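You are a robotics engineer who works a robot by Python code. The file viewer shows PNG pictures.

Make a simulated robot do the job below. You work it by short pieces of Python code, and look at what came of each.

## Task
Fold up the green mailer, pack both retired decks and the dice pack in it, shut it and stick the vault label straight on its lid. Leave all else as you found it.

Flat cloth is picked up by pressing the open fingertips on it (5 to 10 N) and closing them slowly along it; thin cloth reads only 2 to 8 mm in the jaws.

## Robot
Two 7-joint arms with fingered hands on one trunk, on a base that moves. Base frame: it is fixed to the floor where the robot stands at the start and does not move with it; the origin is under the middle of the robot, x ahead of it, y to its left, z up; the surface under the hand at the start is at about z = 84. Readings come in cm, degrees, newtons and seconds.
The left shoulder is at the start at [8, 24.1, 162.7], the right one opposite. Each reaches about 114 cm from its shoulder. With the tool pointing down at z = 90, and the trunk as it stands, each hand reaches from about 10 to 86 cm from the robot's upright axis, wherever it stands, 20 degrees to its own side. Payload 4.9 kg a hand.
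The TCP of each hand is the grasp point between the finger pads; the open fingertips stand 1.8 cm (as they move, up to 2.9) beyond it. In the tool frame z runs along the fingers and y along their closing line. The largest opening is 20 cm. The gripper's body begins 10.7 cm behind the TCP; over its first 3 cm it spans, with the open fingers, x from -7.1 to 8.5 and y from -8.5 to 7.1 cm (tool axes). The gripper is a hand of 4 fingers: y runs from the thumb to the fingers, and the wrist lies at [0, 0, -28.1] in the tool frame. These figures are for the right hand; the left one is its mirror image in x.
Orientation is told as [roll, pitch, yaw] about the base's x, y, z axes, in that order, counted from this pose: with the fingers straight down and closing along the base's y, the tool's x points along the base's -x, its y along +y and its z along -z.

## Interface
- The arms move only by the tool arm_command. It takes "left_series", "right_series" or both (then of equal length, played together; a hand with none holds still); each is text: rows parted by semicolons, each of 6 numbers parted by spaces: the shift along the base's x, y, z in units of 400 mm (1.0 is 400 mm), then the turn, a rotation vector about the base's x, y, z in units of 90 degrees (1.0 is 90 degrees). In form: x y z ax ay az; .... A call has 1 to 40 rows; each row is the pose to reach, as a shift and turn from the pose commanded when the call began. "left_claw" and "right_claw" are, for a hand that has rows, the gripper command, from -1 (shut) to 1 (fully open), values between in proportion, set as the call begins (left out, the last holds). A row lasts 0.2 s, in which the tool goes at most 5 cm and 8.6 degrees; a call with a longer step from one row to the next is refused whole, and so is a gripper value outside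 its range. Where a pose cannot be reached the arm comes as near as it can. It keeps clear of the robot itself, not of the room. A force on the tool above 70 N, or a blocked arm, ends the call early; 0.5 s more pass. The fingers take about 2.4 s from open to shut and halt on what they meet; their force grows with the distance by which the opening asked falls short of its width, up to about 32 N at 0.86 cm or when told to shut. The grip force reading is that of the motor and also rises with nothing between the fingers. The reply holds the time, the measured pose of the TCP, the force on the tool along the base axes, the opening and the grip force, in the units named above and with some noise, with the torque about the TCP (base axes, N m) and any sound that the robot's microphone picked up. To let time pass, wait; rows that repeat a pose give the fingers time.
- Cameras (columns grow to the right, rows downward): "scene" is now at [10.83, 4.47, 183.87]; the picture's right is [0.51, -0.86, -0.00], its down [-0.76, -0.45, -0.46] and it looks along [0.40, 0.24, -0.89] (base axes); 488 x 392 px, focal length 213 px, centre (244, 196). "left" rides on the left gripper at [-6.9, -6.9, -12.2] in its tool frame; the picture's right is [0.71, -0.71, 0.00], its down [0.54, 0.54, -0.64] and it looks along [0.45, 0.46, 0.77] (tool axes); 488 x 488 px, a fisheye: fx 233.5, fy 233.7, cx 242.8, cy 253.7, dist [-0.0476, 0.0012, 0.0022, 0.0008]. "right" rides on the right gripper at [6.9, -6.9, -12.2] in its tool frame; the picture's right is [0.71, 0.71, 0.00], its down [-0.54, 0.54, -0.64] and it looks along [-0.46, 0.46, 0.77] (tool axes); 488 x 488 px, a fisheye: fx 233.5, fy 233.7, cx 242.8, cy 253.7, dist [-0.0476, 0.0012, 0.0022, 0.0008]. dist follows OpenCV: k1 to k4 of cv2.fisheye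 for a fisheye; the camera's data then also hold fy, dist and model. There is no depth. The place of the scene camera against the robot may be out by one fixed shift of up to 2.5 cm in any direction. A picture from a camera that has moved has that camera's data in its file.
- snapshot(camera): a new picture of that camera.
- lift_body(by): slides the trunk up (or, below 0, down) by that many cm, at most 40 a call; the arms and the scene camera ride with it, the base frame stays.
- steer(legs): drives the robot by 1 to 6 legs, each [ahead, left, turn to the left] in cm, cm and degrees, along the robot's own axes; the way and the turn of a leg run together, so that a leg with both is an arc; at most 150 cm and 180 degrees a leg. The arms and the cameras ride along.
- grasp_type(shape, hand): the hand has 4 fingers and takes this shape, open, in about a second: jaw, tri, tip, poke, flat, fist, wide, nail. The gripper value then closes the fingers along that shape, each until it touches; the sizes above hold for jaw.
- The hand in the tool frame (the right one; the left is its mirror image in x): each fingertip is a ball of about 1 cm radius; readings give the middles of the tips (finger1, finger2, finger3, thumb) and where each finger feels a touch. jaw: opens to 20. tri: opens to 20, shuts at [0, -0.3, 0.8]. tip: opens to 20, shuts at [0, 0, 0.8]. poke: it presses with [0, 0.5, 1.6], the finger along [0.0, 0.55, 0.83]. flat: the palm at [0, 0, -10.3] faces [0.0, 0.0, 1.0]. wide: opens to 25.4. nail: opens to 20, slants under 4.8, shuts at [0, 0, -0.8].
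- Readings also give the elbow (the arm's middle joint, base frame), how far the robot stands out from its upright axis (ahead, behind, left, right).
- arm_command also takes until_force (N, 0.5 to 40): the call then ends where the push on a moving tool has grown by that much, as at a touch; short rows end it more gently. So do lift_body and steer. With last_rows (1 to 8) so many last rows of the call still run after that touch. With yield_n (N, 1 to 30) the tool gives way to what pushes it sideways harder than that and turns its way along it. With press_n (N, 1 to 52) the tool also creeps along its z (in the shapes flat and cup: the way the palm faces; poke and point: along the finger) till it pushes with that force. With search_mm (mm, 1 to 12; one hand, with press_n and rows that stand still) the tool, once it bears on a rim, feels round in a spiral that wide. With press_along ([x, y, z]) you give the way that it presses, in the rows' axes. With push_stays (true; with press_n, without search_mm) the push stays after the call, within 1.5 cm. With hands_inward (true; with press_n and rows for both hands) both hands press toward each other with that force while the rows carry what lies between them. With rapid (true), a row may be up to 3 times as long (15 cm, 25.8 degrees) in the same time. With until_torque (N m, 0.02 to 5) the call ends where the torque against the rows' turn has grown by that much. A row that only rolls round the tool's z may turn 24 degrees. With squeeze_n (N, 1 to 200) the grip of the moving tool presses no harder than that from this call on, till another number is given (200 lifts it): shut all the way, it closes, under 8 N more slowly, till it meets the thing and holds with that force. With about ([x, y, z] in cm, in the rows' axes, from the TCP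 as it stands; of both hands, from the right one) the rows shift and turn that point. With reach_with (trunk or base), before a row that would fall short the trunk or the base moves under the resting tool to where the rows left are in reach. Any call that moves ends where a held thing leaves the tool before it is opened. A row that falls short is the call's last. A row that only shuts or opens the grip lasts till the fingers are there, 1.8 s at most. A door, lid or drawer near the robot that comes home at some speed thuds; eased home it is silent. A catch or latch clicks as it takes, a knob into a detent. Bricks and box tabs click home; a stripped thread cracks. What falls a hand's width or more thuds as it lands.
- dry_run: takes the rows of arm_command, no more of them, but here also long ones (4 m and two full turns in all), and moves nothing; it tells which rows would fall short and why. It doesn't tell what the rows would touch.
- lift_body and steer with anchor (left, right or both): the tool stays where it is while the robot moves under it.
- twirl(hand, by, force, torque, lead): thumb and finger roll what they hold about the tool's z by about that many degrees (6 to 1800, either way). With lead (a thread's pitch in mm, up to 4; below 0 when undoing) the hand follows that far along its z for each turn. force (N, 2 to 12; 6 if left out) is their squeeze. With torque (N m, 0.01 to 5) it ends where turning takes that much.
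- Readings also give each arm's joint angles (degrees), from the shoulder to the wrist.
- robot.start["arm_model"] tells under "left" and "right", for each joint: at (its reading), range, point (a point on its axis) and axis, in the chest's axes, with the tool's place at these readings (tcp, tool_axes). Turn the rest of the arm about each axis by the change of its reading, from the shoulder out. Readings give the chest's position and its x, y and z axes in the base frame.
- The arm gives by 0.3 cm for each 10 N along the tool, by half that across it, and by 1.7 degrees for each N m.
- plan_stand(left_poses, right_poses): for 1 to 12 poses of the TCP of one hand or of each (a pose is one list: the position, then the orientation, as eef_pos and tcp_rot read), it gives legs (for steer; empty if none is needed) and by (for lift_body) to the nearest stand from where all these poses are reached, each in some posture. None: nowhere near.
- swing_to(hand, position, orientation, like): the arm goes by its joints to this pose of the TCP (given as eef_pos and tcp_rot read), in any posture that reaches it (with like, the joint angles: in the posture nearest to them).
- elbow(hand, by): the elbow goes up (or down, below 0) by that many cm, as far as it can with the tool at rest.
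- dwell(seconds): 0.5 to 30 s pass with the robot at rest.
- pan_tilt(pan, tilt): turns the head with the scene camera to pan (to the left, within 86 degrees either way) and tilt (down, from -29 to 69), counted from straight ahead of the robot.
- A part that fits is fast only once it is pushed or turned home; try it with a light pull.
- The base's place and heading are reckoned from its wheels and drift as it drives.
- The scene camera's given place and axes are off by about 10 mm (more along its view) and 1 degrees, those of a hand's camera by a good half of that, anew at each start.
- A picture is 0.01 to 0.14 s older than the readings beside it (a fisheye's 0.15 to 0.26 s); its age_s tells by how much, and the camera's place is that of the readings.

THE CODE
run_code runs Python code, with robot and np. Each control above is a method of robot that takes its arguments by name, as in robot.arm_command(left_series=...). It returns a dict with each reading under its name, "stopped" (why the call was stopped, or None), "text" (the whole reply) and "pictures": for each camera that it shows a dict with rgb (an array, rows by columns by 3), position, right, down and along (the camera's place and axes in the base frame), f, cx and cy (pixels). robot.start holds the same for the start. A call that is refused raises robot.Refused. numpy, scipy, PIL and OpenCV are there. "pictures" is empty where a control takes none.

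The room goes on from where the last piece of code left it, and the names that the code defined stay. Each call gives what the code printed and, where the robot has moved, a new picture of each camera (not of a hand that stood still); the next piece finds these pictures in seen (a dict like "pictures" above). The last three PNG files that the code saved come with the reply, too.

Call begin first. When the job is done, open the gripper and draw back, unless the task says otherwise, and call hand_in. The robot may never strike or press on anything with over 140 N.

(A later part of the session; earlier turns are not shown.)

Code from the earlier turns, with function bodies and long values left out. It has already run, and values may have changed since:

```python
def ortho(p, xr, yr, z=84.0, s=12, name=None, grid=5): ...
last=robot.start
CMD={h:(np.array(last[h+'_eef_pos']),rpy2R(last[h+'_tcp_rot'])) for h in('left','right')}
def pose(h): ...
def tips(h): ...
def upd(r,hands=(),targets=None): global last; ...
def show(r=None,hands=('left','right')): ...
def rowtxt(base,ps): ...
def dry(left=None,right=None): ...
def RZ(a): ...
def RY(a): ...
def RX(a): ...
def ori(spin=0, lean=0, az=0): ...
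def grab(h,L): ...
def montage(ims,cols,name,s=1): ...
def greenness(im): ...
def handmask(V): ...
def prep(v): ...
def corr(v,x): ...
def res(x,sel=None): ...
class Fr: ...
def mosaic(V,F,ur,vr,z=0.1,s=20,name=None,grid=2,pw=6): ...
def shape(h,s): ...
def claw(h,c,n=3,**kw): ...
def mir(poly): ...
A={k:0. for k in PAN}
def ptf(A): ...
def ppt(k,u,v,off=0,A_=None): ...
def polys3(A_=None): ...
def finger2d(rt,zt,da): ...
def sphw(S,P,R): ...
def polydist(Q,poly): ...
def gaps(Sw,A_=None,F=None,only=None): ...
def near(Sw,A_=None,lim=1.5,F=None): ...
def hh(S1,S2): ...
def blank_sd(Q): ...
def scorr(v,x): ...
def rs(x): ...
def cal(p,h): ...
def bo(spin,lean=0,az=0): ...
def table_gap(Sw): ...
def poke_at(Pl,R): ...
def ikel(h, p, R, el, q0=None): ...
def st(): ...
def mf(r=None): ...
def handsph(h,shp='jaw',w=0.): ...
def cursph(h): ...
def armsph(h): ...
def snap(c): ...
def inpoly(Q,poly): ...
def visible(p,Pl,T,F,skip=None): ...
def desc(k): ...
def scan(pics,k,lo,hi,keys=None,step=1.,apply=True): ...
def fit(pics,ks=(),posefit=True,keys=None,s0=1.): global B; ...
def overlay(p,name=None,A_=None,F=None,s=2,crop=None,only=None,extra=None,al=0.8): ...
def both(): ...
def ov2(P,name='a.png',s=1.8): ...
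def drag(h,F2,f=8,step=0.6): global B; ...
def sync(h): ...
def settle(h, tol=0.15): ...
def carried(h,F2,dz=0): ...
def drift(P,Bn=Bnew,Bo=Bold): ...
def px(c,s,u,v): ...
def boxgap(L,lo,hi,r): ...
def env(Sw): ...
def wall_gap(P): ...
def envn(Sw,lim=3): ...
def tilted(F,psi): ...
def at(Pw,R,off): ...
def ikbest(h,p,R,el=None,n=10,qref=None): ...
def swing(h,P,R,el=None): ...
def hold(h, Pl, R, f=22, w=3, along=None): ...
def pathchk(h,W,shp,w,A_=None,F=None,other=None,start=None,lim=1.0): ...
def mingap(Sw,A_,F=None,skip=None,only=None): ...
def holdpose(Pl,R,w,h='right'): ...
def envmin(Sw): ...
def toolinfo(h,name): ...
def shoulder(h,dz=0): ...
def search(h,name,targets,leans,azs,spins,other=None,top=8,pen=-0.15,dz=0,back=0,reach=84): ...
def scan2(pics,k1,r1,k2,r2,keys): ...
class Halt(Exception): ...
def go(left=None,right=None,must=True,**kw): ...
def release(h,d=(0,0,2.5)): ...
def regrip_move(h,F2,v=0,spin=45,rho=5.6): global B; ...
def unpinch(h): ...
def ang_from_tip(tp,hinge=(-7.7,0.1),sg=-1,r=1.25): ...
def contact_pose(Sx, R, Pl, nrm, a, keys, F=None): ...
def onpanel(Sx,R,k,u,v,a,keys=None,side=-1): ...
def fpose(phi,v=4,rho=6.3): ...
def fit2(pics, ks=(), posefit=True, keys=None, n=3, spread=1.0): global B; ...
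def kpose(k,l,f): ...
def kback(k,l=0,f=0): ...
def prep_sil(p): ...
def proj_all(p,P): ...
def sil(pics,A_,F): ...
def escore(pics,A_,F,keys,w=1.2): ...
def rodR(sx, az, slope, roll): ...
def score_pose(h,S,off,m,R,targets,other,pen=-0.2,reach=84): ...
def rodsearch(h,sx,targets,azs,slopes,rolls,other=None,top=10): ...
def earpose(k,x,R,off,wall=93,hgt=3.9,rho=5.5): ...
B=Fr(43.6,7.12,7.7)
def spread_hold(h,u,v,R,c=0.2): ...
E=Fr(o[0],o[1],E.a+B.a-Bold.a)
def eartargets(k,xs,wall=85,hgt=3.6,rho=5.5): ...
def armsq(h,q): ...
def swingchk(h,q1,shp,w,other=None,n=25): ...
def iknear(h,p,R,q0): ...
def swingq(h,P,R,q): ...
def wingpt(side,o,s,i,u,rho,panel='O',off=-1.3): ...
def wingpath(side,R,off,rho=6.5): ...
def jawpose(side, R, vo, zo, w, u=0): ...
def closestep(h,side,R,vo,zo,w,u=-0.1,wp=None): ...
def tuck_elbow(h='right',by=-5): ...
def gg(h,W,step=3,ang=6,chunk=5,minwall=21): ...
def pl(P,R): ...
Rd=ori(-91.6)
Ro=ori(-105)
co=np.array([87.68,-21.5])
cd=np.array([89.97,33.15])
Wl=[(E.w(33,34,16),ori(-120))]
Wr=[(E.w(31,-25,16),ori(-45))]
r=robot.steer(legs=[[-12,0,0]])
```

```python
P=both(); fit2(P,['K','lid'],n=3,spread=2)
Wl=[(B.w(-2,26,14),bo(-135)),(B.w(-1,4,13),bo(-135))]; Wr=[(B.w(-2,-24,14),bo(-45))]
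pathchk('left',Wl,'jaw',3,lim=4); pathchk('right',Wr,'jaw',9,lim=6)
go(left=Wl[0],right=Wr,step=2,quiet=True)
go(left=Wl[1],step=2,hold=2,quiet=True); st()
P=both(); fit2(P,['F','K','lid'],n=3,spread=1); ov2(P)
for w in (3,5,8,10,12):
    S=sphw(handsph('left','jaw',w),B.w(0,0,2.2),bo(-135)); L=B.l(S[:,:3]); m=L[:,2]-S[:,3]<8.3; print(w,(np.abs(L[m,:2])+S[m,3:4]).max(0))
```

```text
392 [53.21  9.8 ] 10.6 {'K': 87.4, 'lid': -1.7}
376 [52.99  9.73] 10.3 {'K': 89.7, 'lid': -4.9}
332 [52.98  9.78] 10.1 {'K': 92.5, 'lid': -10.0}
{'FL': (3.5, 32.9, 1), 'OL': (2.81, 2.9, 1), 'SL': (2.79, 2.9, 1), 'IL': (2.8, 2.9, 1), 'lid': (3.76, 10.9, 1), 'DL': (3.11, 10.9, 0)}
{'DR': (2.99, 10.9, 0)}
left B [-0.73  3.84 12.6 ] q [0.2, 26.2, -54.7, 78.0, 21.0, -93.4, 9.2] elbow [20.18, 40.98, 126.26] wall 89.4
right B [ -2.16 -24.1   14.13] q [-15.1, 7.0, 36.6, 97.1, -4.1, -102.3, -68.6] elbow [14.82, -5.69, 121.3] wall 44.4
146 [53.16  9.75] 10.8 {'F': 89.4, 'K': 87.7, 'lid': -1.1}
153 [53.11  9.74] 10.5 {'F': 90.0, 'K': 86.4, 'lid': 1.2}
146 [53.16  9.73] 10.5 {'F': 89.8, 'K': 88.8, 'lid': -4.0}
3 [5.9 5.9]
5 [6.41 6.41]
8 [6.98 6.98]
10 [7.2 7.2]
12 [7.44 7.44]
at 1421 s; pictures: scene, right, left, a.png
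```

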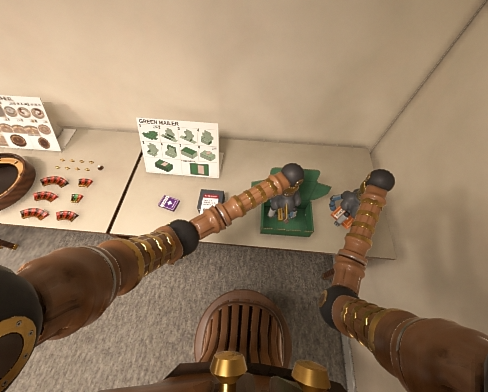

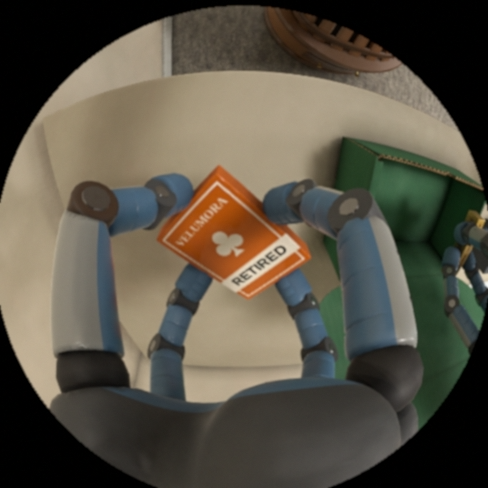

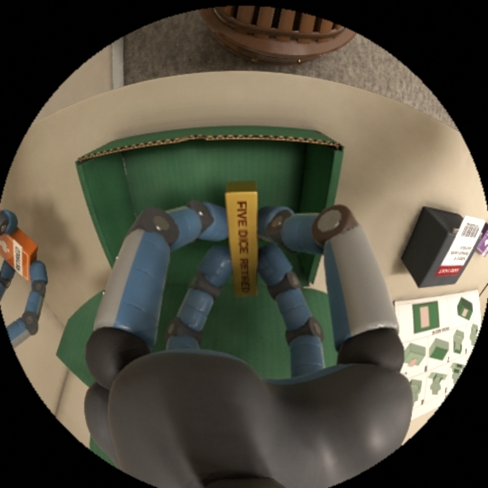

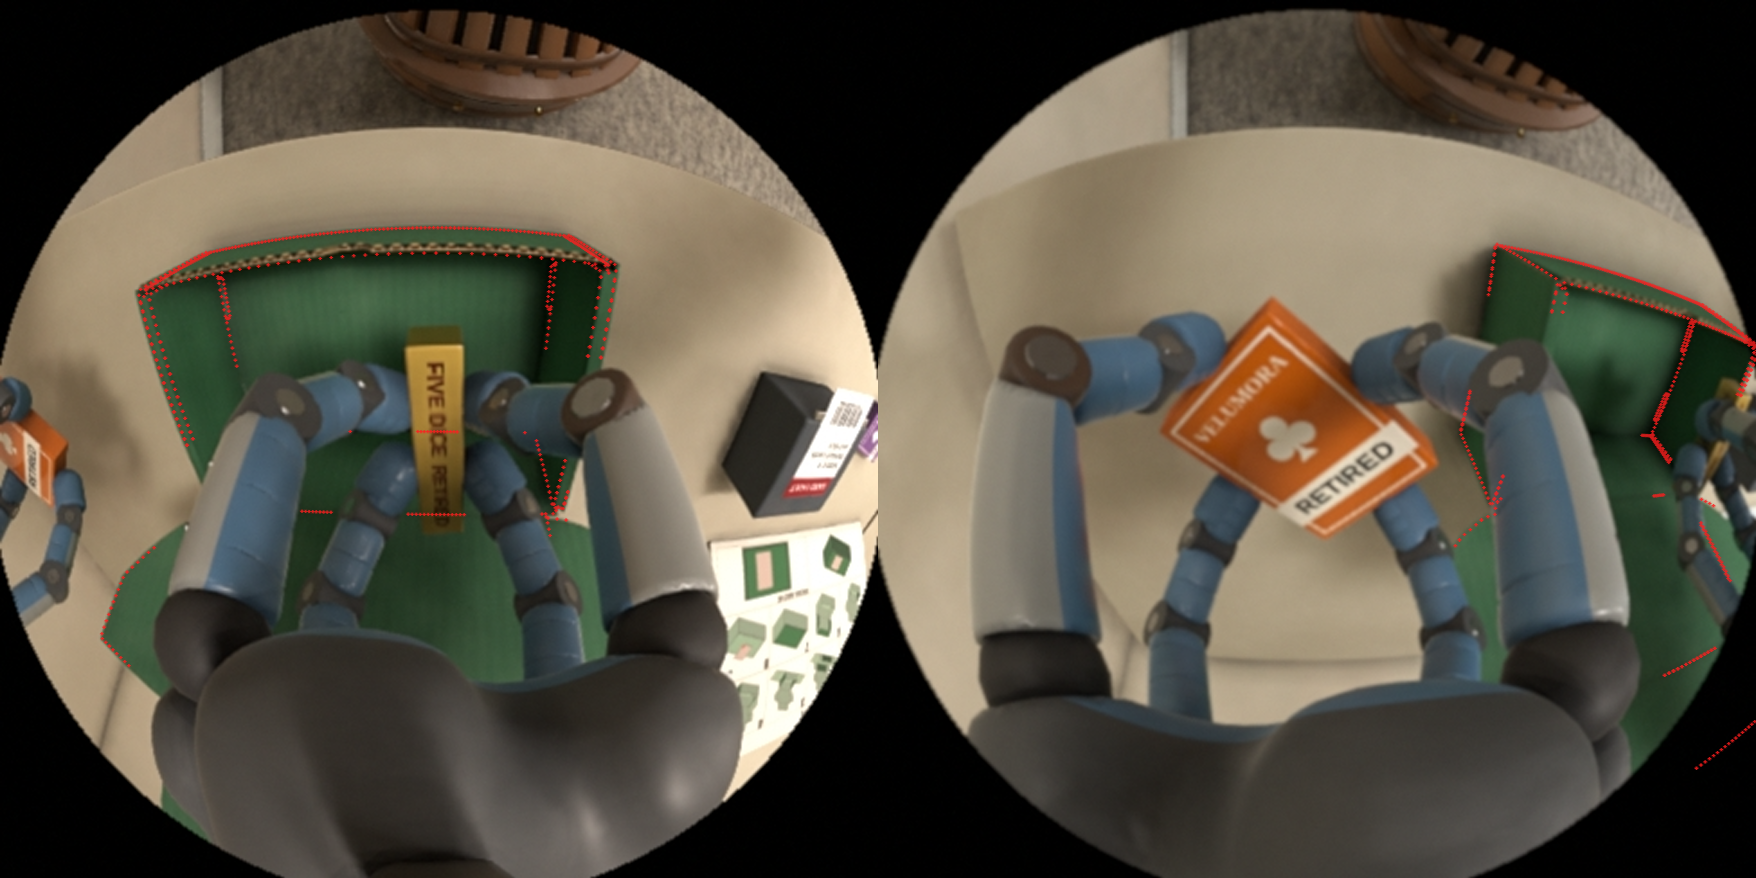

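```python
Rp=bo(-135)
go(left=(B.w(0.3,4.2,12.5),Rp),step=1,quiet=True); settle('left')
r=go(left=(B.w(0.6,4.2,4.0),Rp),step=1,until_force=3,hold=2,quiet=True); print(mf(),B.l(pose('left')[0]))
if not r['stopped']:
    r=go(left=(B.w(0.6,4.2,1.9),Rp),step=0.2,until_force=2,hold=1,quiet=True); print(last['left_ft_force'],B.l(pose('left')[0]))
    claw('left',-0.53,n=6); print(mf(),last['left_gripper_width'])
    go(left=(B.w(0.3,4.1,13),Rp),step=1.5,quiet=True,must=False)
P=both(); ov2(P)
```

```text
{'left': [0.0, -0.2, -0.69], 'right': [0.24, -0.02, -1.19]} [0.6  4.16 4.  ]
STOPPED: stopped in row 12 (left hand): the force on the tool changed by as much as was asked; the commanded pose now l
[0.6, 0.3, 0.8] [0.84 4.3  2.05]
{'left': [0.28, -0.2, 1.57], 'right': [0.05, 0.1, -1.23]} 4.67
at 1436 s; pictures: scene, left, a.png
```

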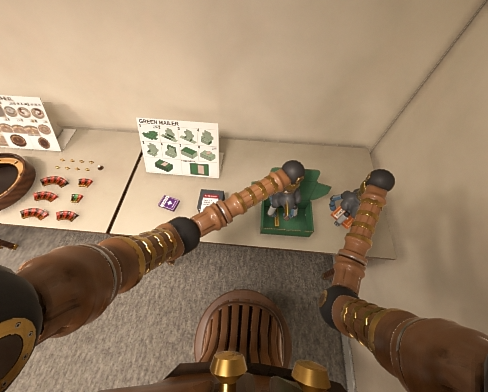

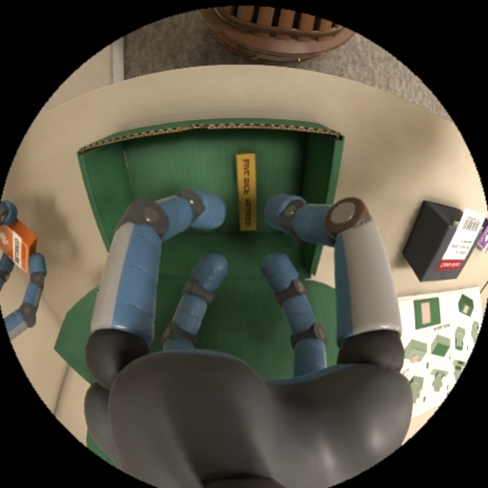

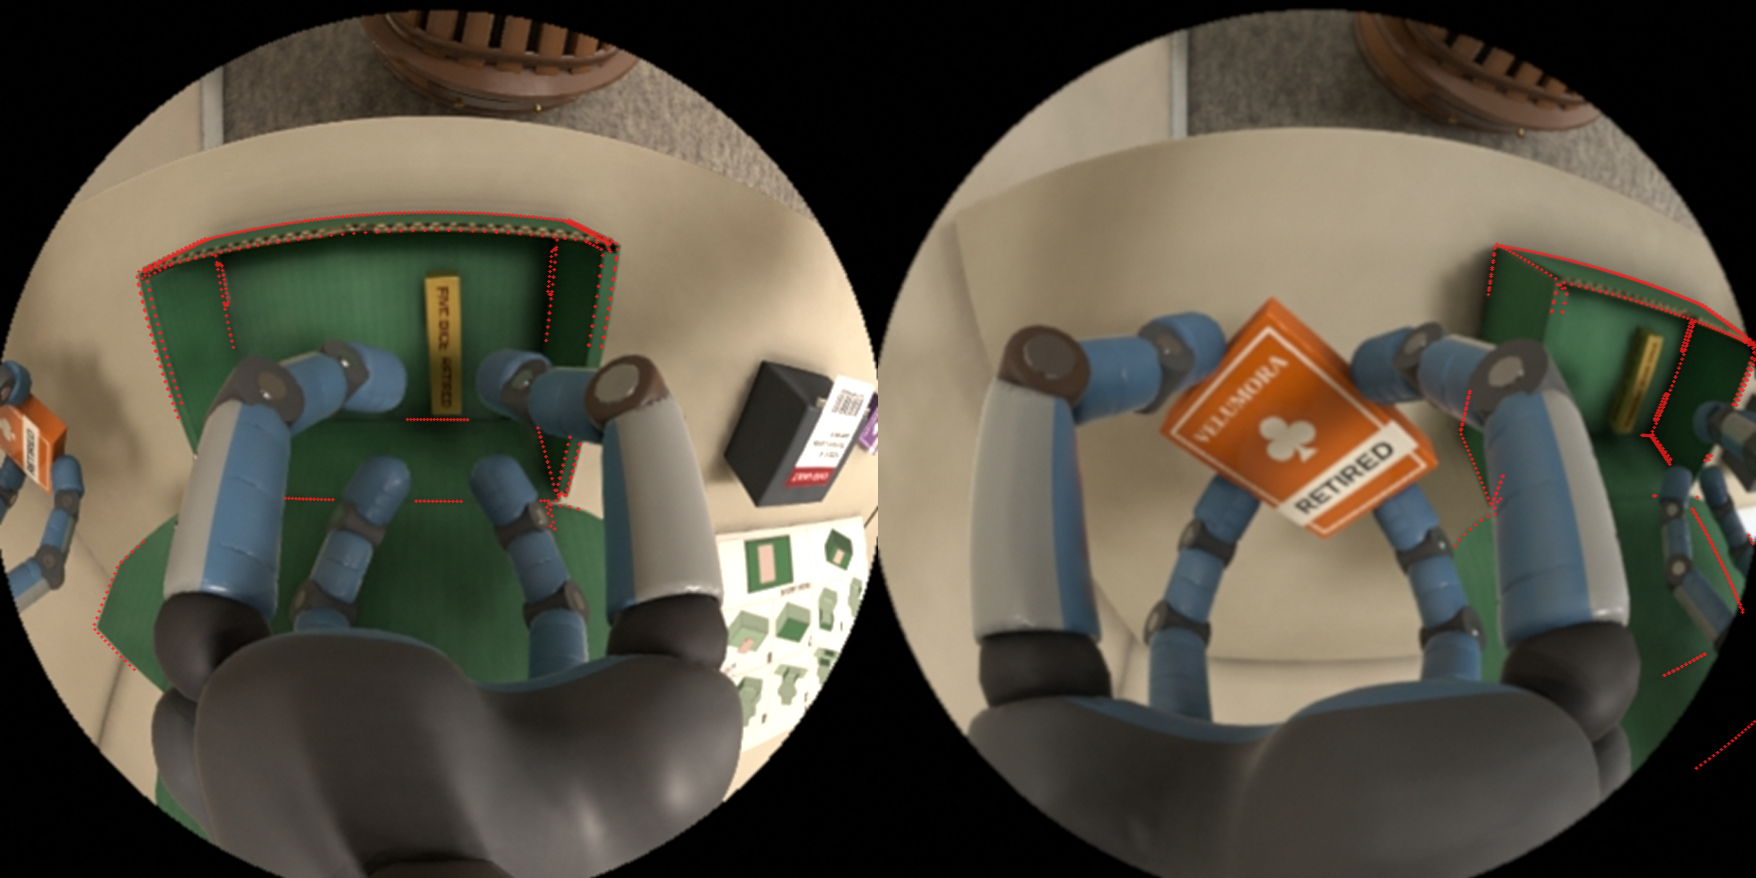

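```python
Wl=[(B.w(-2,20,15),bo(-135)),(E.w(12,45,17),ori(-110)),(E.w(16,64,12),ori(-90))]
pathchk('left',Wl,'jaw',5,lim=5)
go(left=Wl,step=3,quiet=True); st()
Rq=bo(-45)
Wr=[(B.w(-1,-3.2,13),Rq)]
pathchk('right',Wr+[(B.w(0.1,-3.2,10),Rq),(B.w(0.1,-3.2,2.2),Rq)],'jaw',9,lim=3)
go(right=Wr,left=(None,None),left_claw=0.4,step=2,hold=4,quiet=True); settle('right'); st()
P=both(); overlay(P[1],'a.png',s=1.8); ortho(P[0],(37,57),(58,78),z=86,s=40,name='b.png',grid=2)
```

```text
{'FL': (3.84, 32.9, 0), 'KL': (3.76, 2.9, 0), 'OL': (3.16, 32.9, 0), 'SL': (3.09, 32.9, 0), 'IL': (3.09, 32.9, 0), 'lid': (1.94, 0.9, 0), 'DL': (1.96, 0.9, 0), 'T': (2.99, 50.0, 0), 'disp': (4.5, 22.9, 2)}
left B [ 1.87 57.03 12.06] q [50.6, 11.1, -36.9, 90.0, 6.9, -98.8, -22.5] elbow [6.08, 49.93, 122.17] wall 100.7
right B [ -1.91 -23.96  14.13] q [-15.0, 7.1, 36.7, 97.0, -4.2, -102.3, -68.7] elbow [14.81, -5.73, 121.58] wall 44.4
{'base': (-0.02, 2.9, 2), 'F': (0.59, 30.9, 2), 'K': (0.84, 10.9, 2), 'FR': (1.19, 30.9, 2), 'KR': (1.19, 20.9, 2), 'OR': (1.44, 20.9, 2), 'SR': (0.75, 20.9, 2), 'IR': (0.74, 20.9, 2), 'lid': (0.9, 10.9, 2), 'DR': (1.39, 20.9, 2), 'T': (2.93, 50.0, 1), 'table': (0.2, 2.9, 2)}
left B [ 1.9  57.06 12.02] q [50.6, 11.1, -36.9, 89.9, 6.9, -98.8, -22.5] elbow [6.01, 49.98, 121.85] wall 100.7
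right B [-1.12 -3.26 12.86] q [-28.7, 3.7, 23.6, 98.0, -1.6, -101.0, -41.6] elbow [11.97, -4.03, 120.94] wall 46.5
at 1446 s; pictures: scene, right, left, a.png, b.png
```

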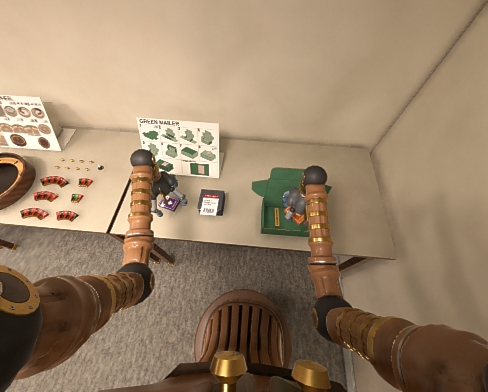

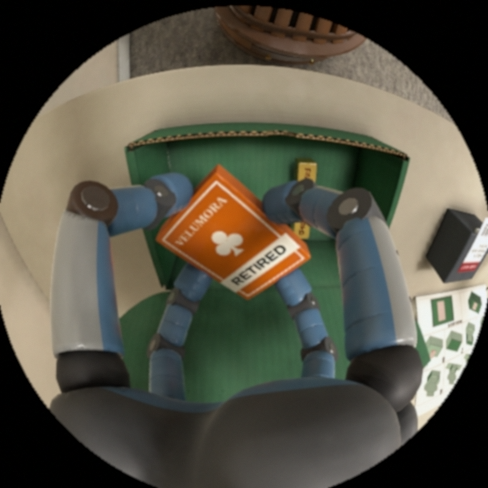

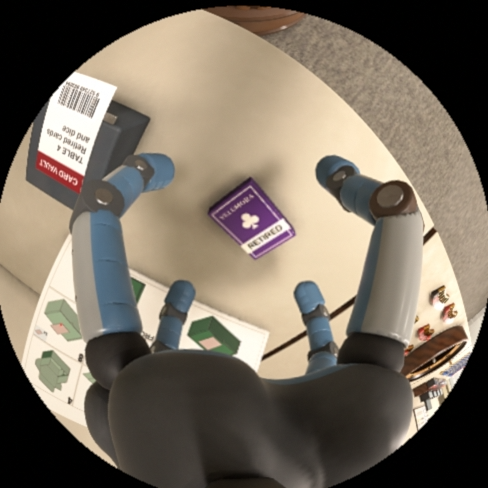

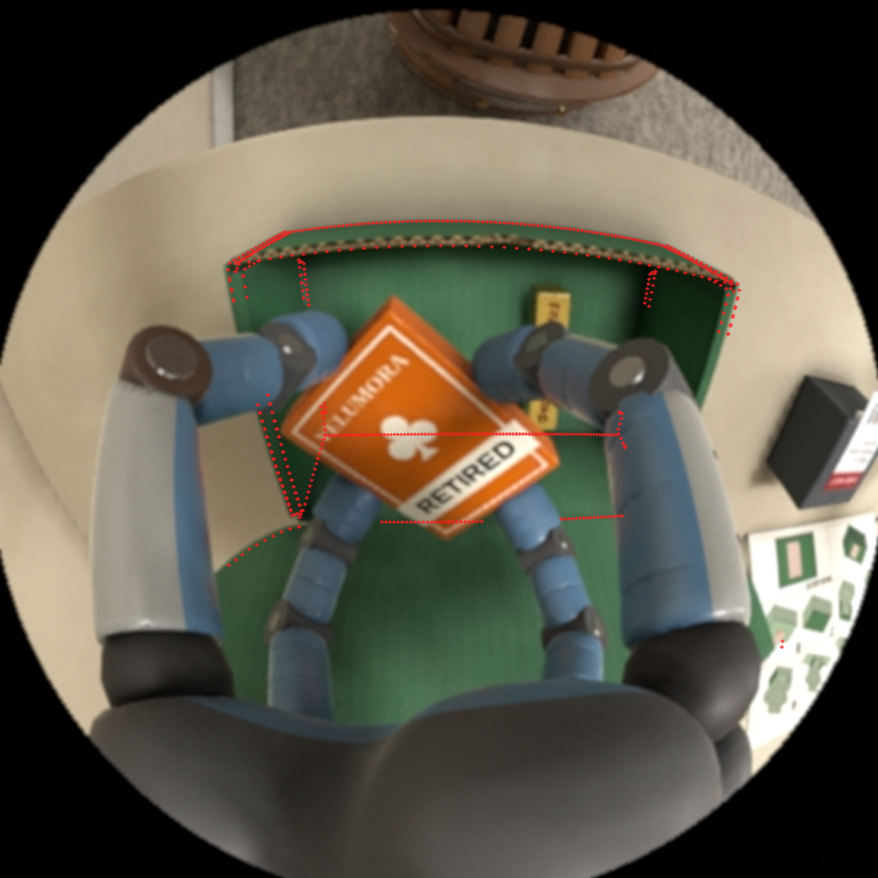

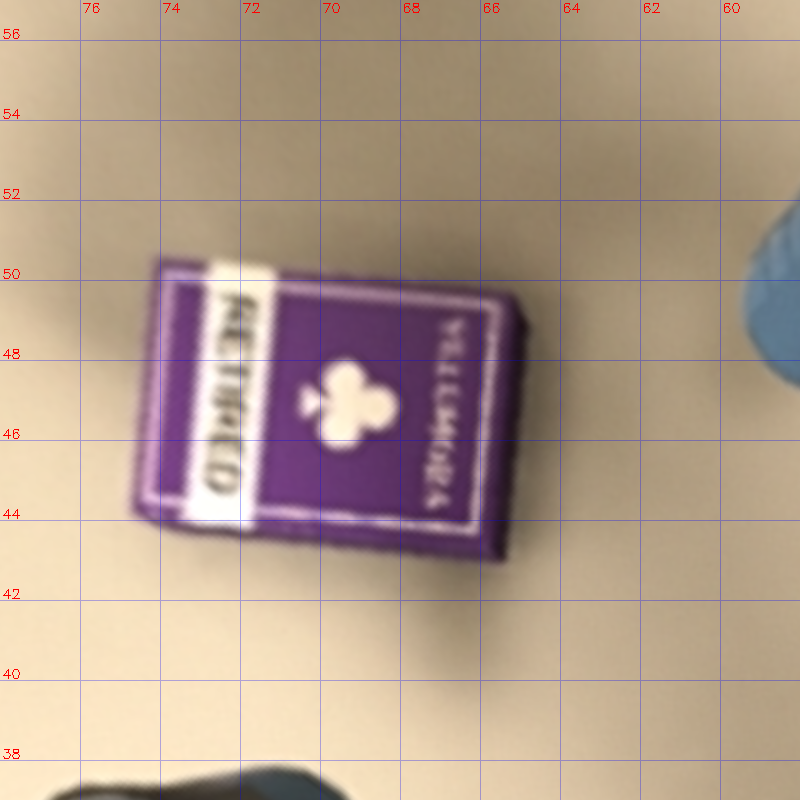

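```python
go(right=(B.w(0.1,-3.0,12),Rq),step=1,quiet=True); settle('right')
r=go(right=(B.w(0.15,-3.0,4.0),Rq),step=0.7,until_force=3,hold=2,quiet=True); print(mf(),B.l(pose('right')[0]))
if not r['stopped']:
    r=go(right=(B.w(0.15,-3.0,1.9),Rq),step=0.2,until_force=2,hold=1,quiet=True); print(last['right_ft_force'],B.l(pose('right')[0]))
    claw('right',0.0,n=6); print(mf(),last['right_gripper_width'],last['right_fingertips'])
    go(right=(B.w(0.1,-3.0,5.5),Rq),step=0.7,quiet=True,must=False)
    go(right=(B.w(0.0,-3.0,13),Rq),right_claw=-0.4,step=1.5,quiet=True,must=False)
cp=np.array([46.95,70.0]); Rv=ori(-95.4)
pathchk('left',[(np.r_[cp,91],Rv),(np.r_[cp,86.1],Rv)],'jaw',14,lim=8)
go(left=(np.r_[cp,91],Rv),step=1.5,quiet=True); settle('left')
P=both(); overlay(P[1],'a.png',s=1.8); ortho(P[0],(37,57),(58,78),z=86,s=40,name='b.png',grid=2)
```

```text
{'left': [-0.15, -0.17, -0.05], 'right': [-0.16, 0.07, -1.06]} [-0.04 -3.17  3.96]
STOPPED: stopped in row 10 (right hand): the force on the tool changed by as much as was asked; the commanded pose now 
[-0.6, 0.3, 0.4] [ 0.11 -3.13  2.35]
{'left': [-0.01, -0.04, -0.02], 'right': [-0.06, 0.1, 0.02]} 10.14 [[6.03, -0.03, 0.8], [-0.01, 5.99, 0.83], [-5.97, 0.0, 0.8], [-0.08, -6.05, 0.8]]
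{'table': (0.1, 2.9, 1), 'disp': (4.9, 22.4, 0)}
at 1463 s; pictures: scene, right, left, a.png, b.png
```

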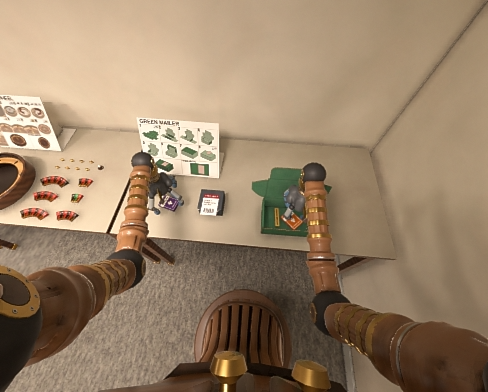

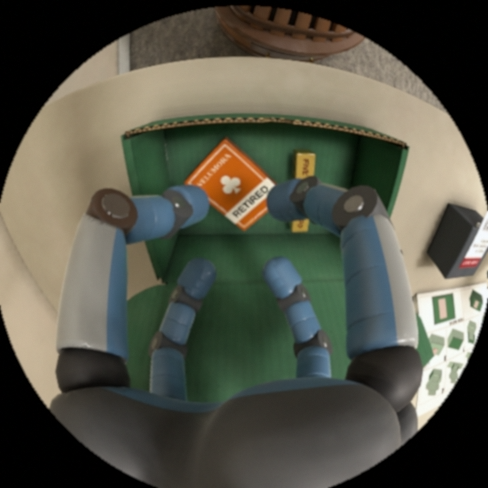

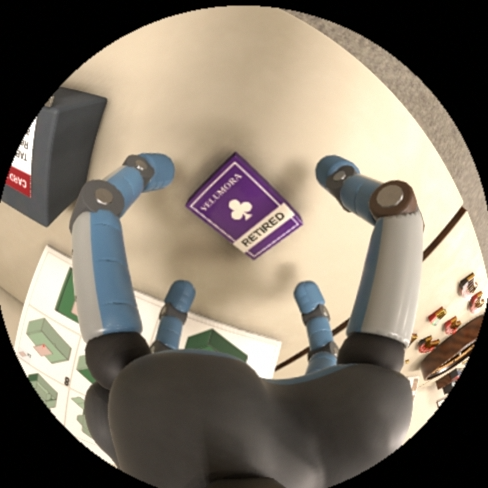

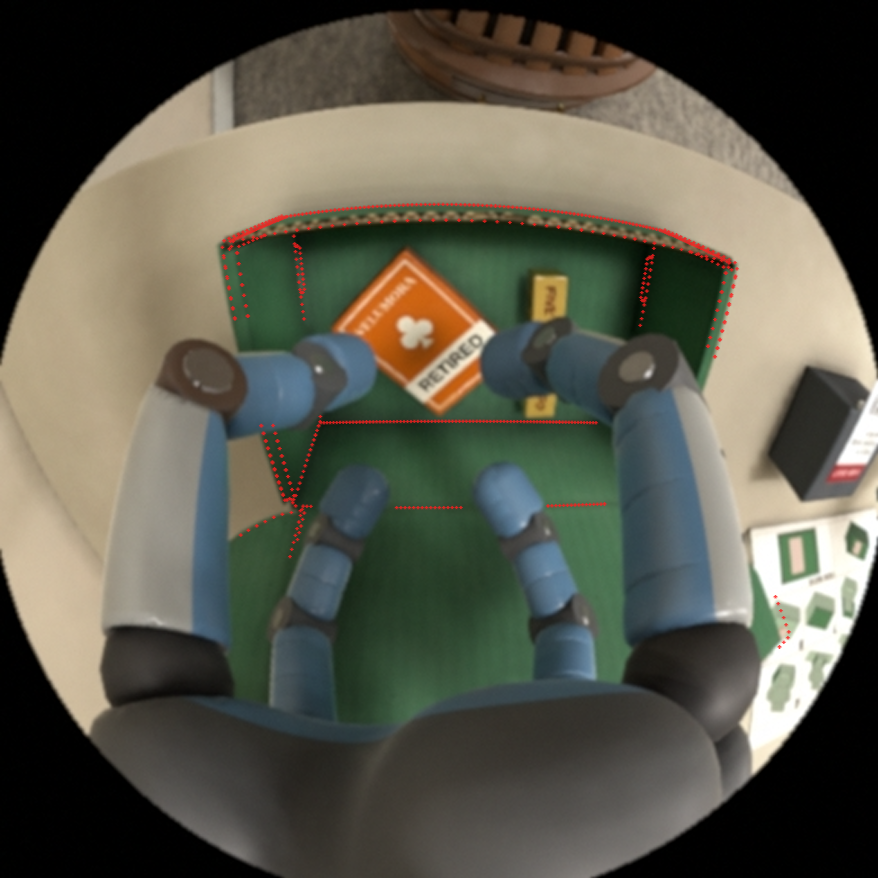

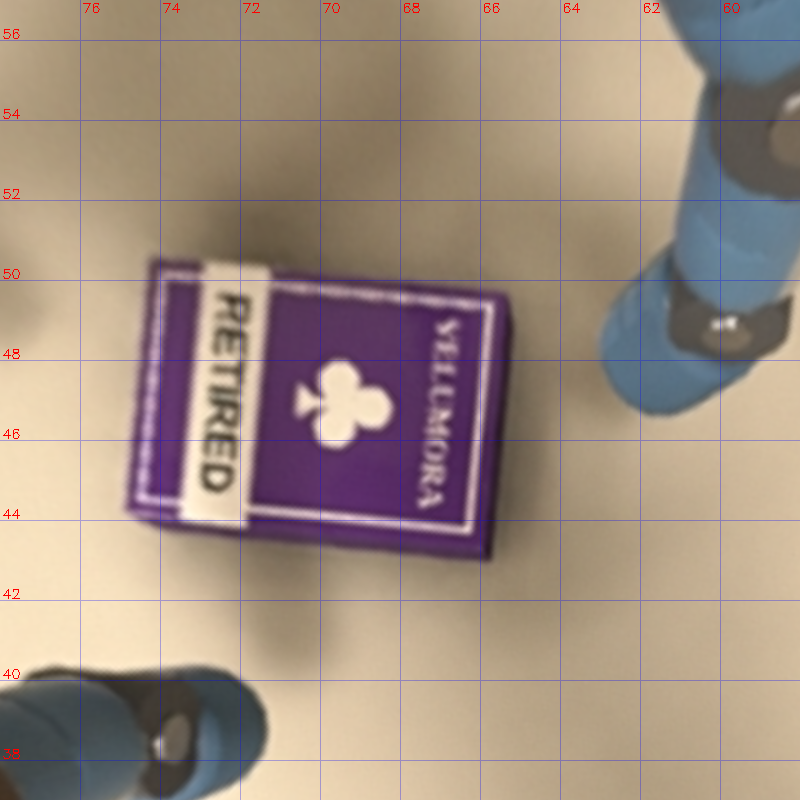

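```python
gg('right',[(B.w(-2,-24,15),bo(-45))]); st()
cp=np.array([46.95,70.12])
r=go(left=(np.r_[cp,86.15],Rv),left_claw=0.25,step=0.7,until_force=4,hold=3,quiet=True); print(mf()); print(tips('left').round(1).tolist())
r=go(left=(None,None),left_claw=-1,squeeze_n=10,hold=10,quiet=True); print(last['left_fingertips'],last['left_finger_force'],pose('left')[0])
r=go(left=(CMD['left'][0]+[0,0,2.5],None),step=0.5,hold=4,quiet=True); print(mf(),last['left_fingertips'])
if mf()['left'][2]<-0.4:
    Wl=[(np.r_[cp,99],Rv),(E.w(12,45,17),ori(-110)),(B.w(-2,20,15),bo(-135)),(B.w(-0.5,-3,13),bo(-135))]
    pathchk('left',Wl,'jaw',9,lim=5,other=cursph('right'))
    go(left=Wl,step=2,hold=2,quiet=True); st(); print(last['left_fingertips'])
P=both(); ov2(P)
```

```text
left B [ 5.05 60.34  6.84] q [48.6, 17.1, -36.6, 75.8, 10.1, -89.5, -27.9] elbow [8.82, 53.38, 123.59] wall 103.6
right B [ -2.03 -23.95  15.08] q [-10.0, 6.9, 31.1, 97.9, -3.4, -103.8, -67.6] elbow [14.85, -6.02, 121.47] wall 44.1
{'left': [-0.06, -0.05, -0.38], 'right': [-0.1, -0.01, -0.21]}
[[46.2, 63.1, 85.3], [54.0, 69.5, 85.3], [47.6, 77.4, 85.4], [39.7, 70.9, 85.4]]
[[-5.34, 0.07, 0.82], [-0.03, 4.06, 0.87], [5.31, 0.04, 0.76], [0.02, -3.89, 0.84]] 10.1 [46.9  70.18 86.2 ]
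{'left': [-0.28, 0.1, -1.07], 'right': [-0.12, 0.21, -0.04]} [[-5.34, 0.07, 0.82], [-0.03, 4.06, 0.87], [5.31, 0.04, 0.76], [0.02, -3.89, 0.84]]
{'F': (3.9, 32.9, 3), 'K': (4.99, 2.7, 3), 'FL': (4.01, 32.9, 3), 'KL': (3.93, 2.9, 3), 'OL': (3.47, 2.9, 3), 'OR': (4.97, 12.7, 3), 'SL': (3.42, 32.9, 3), 'SR': (4.46, 12.9, 3), 'IL': (3.42, 32.9, 3), 'IR': (4.46, 12.9, 3), 'lid': (1.92, 0.9, 3), 'DL': (2.43, 0.9, 3), 'DR': (2.34, 10.9, 3), 'T': (3.59, 0.3, 3), 'table': (3.6, 2.9, 0)}
left B [-0.35 -3.18 13.14] q [-11.0, 32.8, -52.2, 68.2, 25.4, -89.3, 14.3] elbow [24.25, 36.77, 129.25] wall 84.6
right B [ -1.92 -24.    14.95] q [-10.2, 6.8, 31.0, 98.0, -3.5, -103.7, -67.5] elbow [14.8, -5.91, 121.61] wall 44.2
[[-5.34, 0.07, 0.82], [-0.03, 4.06, 0.87], [5.41, 0.01, 0.81], [0.02, -3.89, 0.84]]
at 1485 s; pictures: scene, right, left, a.png
```

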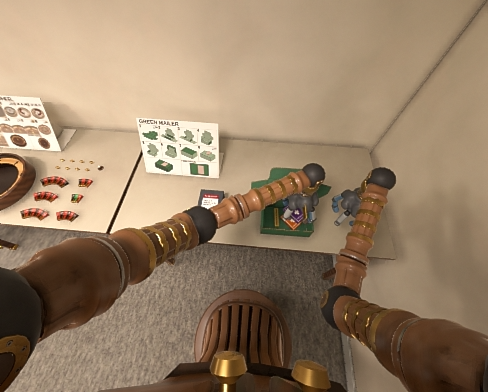

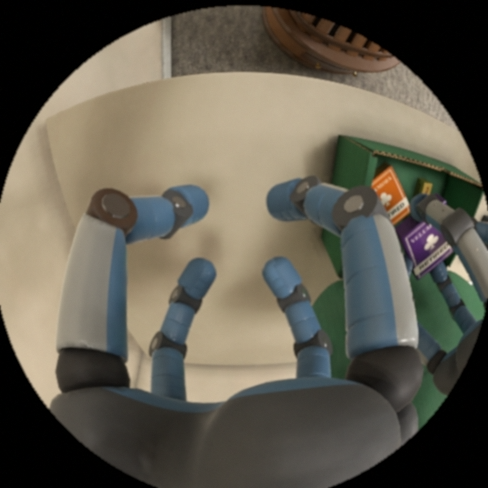

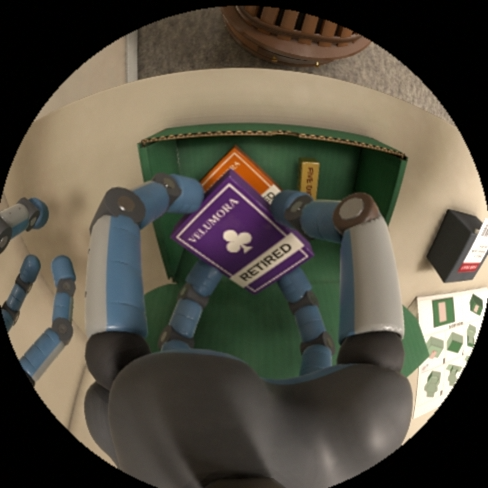

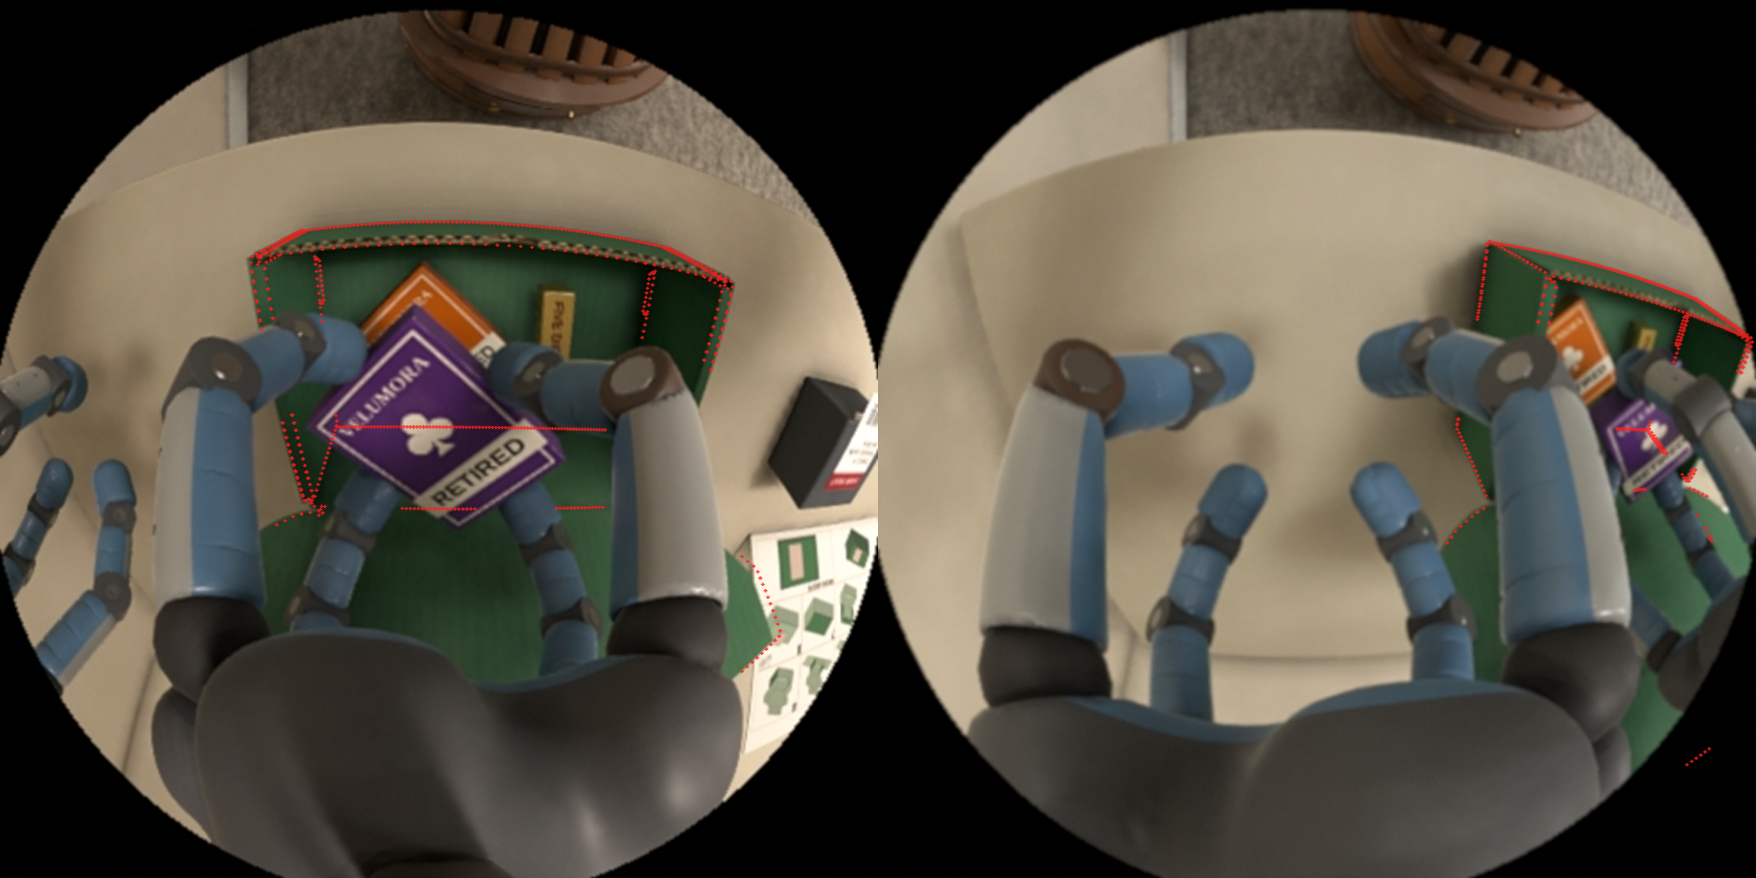

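```python
Rp=bo(-135)
go(left=(B.w(0.1,-3.1,12),Rp),step=1,quiet=True); settle('left')
r=go(left=(B.w(0.15,-3.1,5.5),Rp),step=0.7,until_force=3,hold=2,quiet=True); print(mf(),B.l(pose('left')[0]))
if not r['stopped']:
    r=go(left=(B.w(0.15,-3.1,3.8),Rp),step=0.2,until_force=2,hold=1,quiet=True); print(last['left_ft_force'],B.l(pose('left')[0]))
    claw('left',0.0,n=6); print(mf(),last['left_gripper_width'],last['left_fingertips'])
    go(left=(B.w(0.1,-3.1,7.5),Rp),step=0.7,quiet=True,must=False)
    go(left=(B.w(0.0,-3.0,13),Rp),step=1.5,quiet=True,must=False)
    go(left=(B.w(-1,-1.0,15),Rp),left_claw=0.0,step=1.5,hold=2,quiet=True,must=False)
P=both(); fit2(P,['F','K','lid'],n=2,spread=1); ov2(P)
mosaic([P[0]],B,(-10,10),(-14,14),z=4.1,s=30,name='b.png',grid=2)
```

```text
{'left': [0.05, 0.11, -0.99], 'right': [-0.14, -0.66, 0.02]} [-0.14 -2.92  5.6 ]
STOPPED: stopped in row 9 (left hand): the force on the tool changed by as much as was asked; the commanded pose now li
[-0.2, 0.9, -0.4] [ 0.   -2.97  4.04]
{'left': [0.15, 0.01, -0.1], 'right': [-0.13, 0.05, 0.03]} 10.08 [[-5.99, -0.05, 0.73], [-0.08, 6.0, 0.74], [6.02, 0.03, 0.78], [-0.02, -6.03, 0.8]]
-174 [53.21  9.76] 10.5 {'F': 89.7, 'K': 84.1, 'lid': 9.5}
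-180 [53.2   9.76] 10.5 {'F': 89.9, 'K': 84.6, 'lid': 7.7}
at 1499 s; pictures: scene, left, a.png, b.png
```

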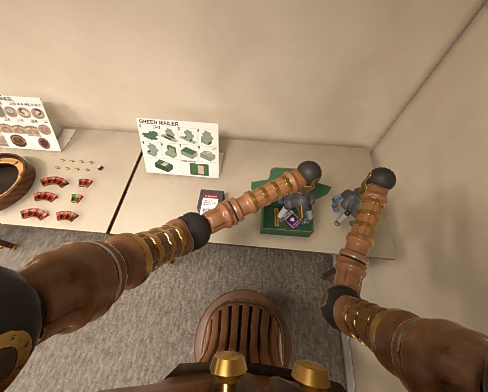

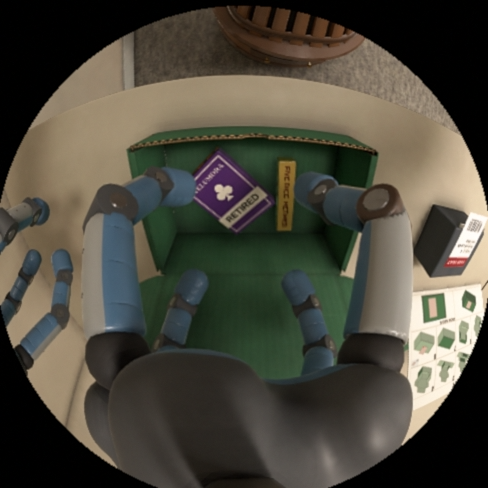

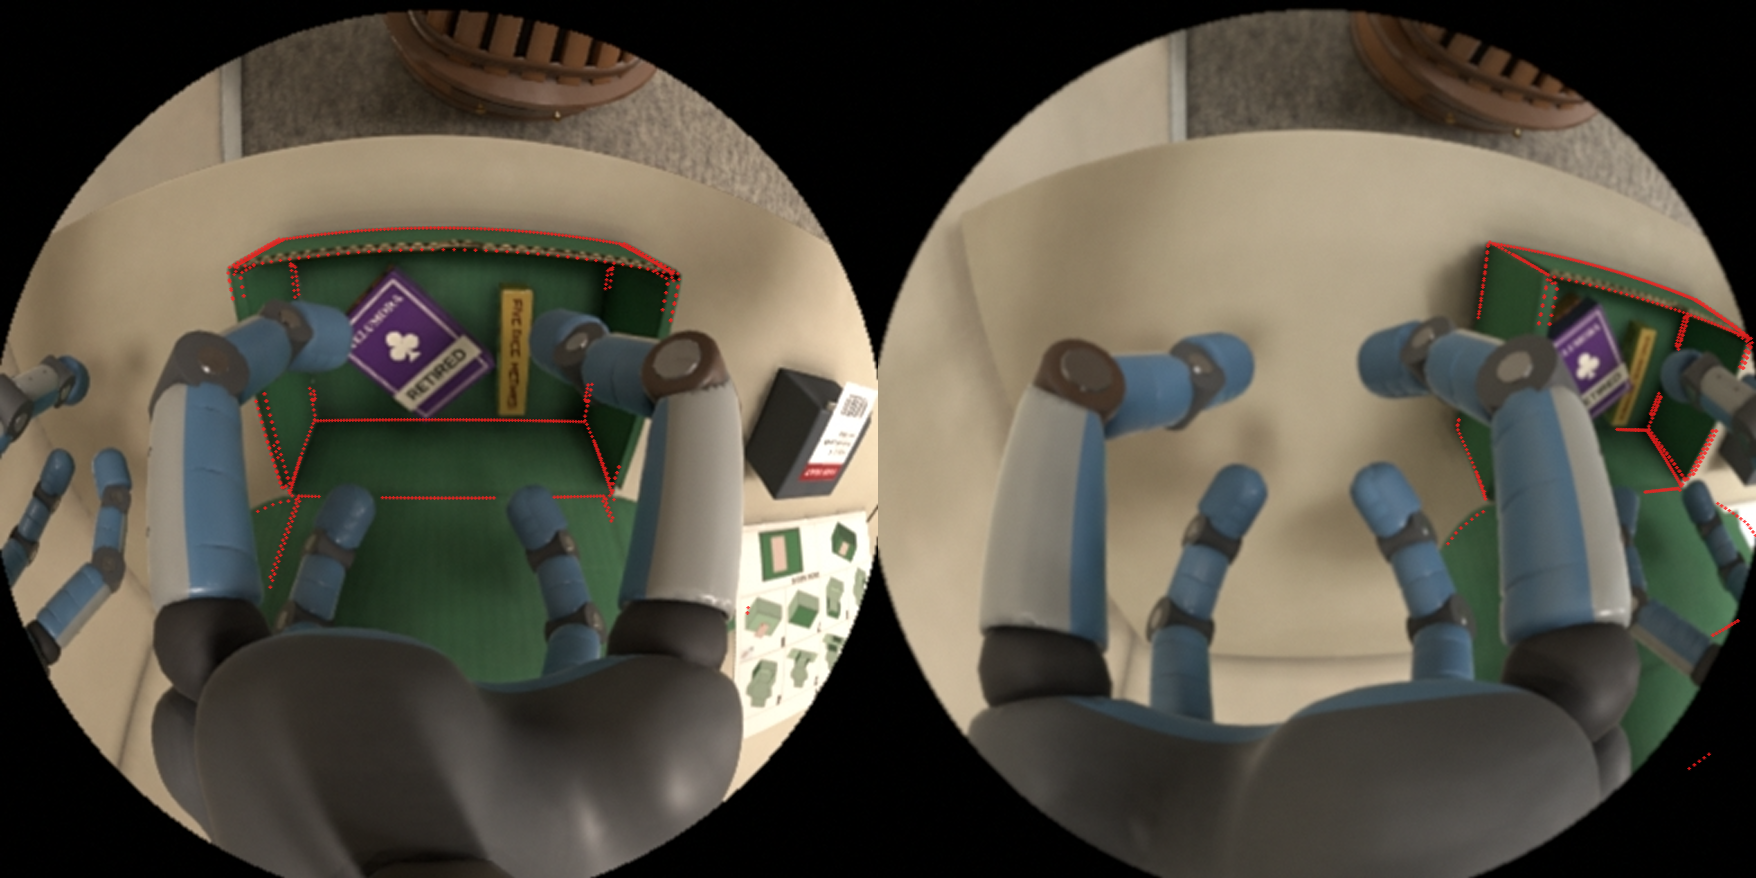

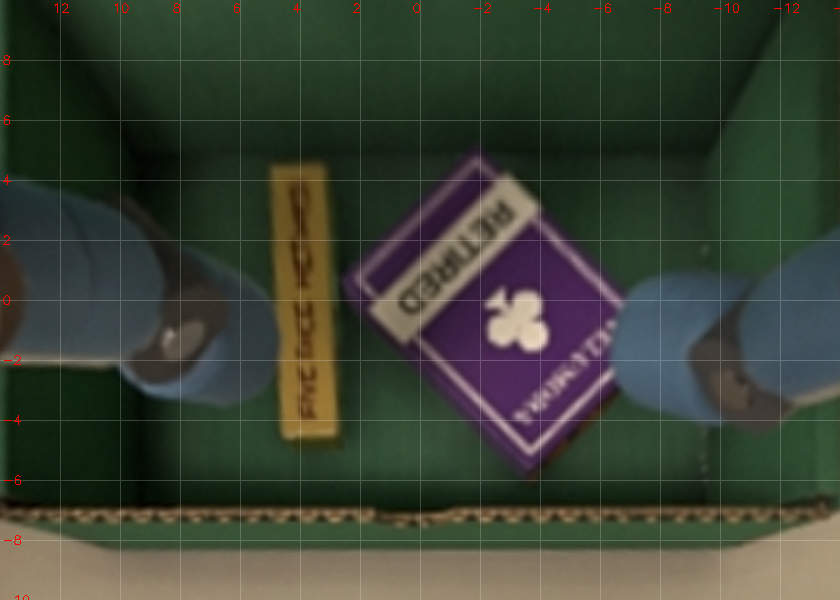

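```python
A.update(K=87.5,lid=0.5)
go(left=(B.w(-5,2,24),bo(-135)),right=(B.w(-2,-25,24),bo(-30)),left_claw=-0.4,right_claw=0.4,step=2,quiet=True); st()
r=robot.lift_body(by=11); upd(r,['left','right']); print(r['stopped'],last['chest position']); st()
W=[(B.w(6.5,0,35),bo(-135))]
pathchk('left',W,'jaw',6,lim=5,other=cursph('right'))
print(dry(left=W)['text'].split('\n')[0])
go(left=W,right=(B.w(0,-25,31),bo(-30)),step=2,hold=2,quiet=True); st()
P=both(); fit2(P,['K','lid','T','DL','DR'],posefit=False,n=3,spread=1); ov2(P)
```

```text
left B [-5.24  2.08 23.99] q [-1.6, 25.6, -52.6, 94.5, 21.1, -109.2, 14.7] elbow [19.92, 40.49, 125.94] wall 89.0
right B [ -1.78 -25.09  24.01] q [-11.3, 11.1, 34.5, 106.5, -6.7, -115.2, -86.3] elbow [18.11, -4.7, 122.3] wall 44.8
None [-5.24, 15.72, 176.48]
left B [-5.02  2.06 35.05] q [-1.4, 25.8, -52.9, 94.5, 21.4, -109.2, 14.9] elbow [19.95, 40.52, 137.45] wall 89.0
right B [ -1.85 -25.08  34.77] q [-12.4, 11.1, 35.8, 106.5, -7.0, -115.2, -86.5] elbow [17.96, -4.57, 133.16] wall 44.9
{'T': (2.13, 2.9, 0)}
every row is in reach
left fingertips at the last pose, as now bent (base frame): [[57.2, 7.7, 118.2], [62.7, 8.8, 118.2], [61.7, 14.2, 118.2], [56.2, 13.2, 118.2]]
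every row is in reach
left B [ 6.33  0.18 34.85] q [-8.1, 38.4, -47.1, 73.7, 27.4, -100.5, 9.9] elbow [27.85, 38.38, 143.12] wall 85.5
right B [ -0.04 -24.81  31.09] q [-12.4, 11.5, 35.0, 100.6, -7.2, -109.6, -85.8] elbow [18.25, -4.42, 133.17] wall 45.0
222 [53.21  9.76] 10.5 {'K': 87.5, 'lid': -2.5, 'T': 3.7, 'DL': -0.3, 'DR': 0.5}
264 [53.21  9.76] 10.5 {'K': 84.9, 'lid': 3.1, 'T': -3.9, 'DL': 2.0, 'DR': -1.1}
231 [53.21  9.76] 10.5 {'K': 83.3, 'lid': 3.7, 'T': 2.8, 'DL': 5.2, 'DR': 2.9}
at 1505 s; pictures: scene, right, left, a.png
```

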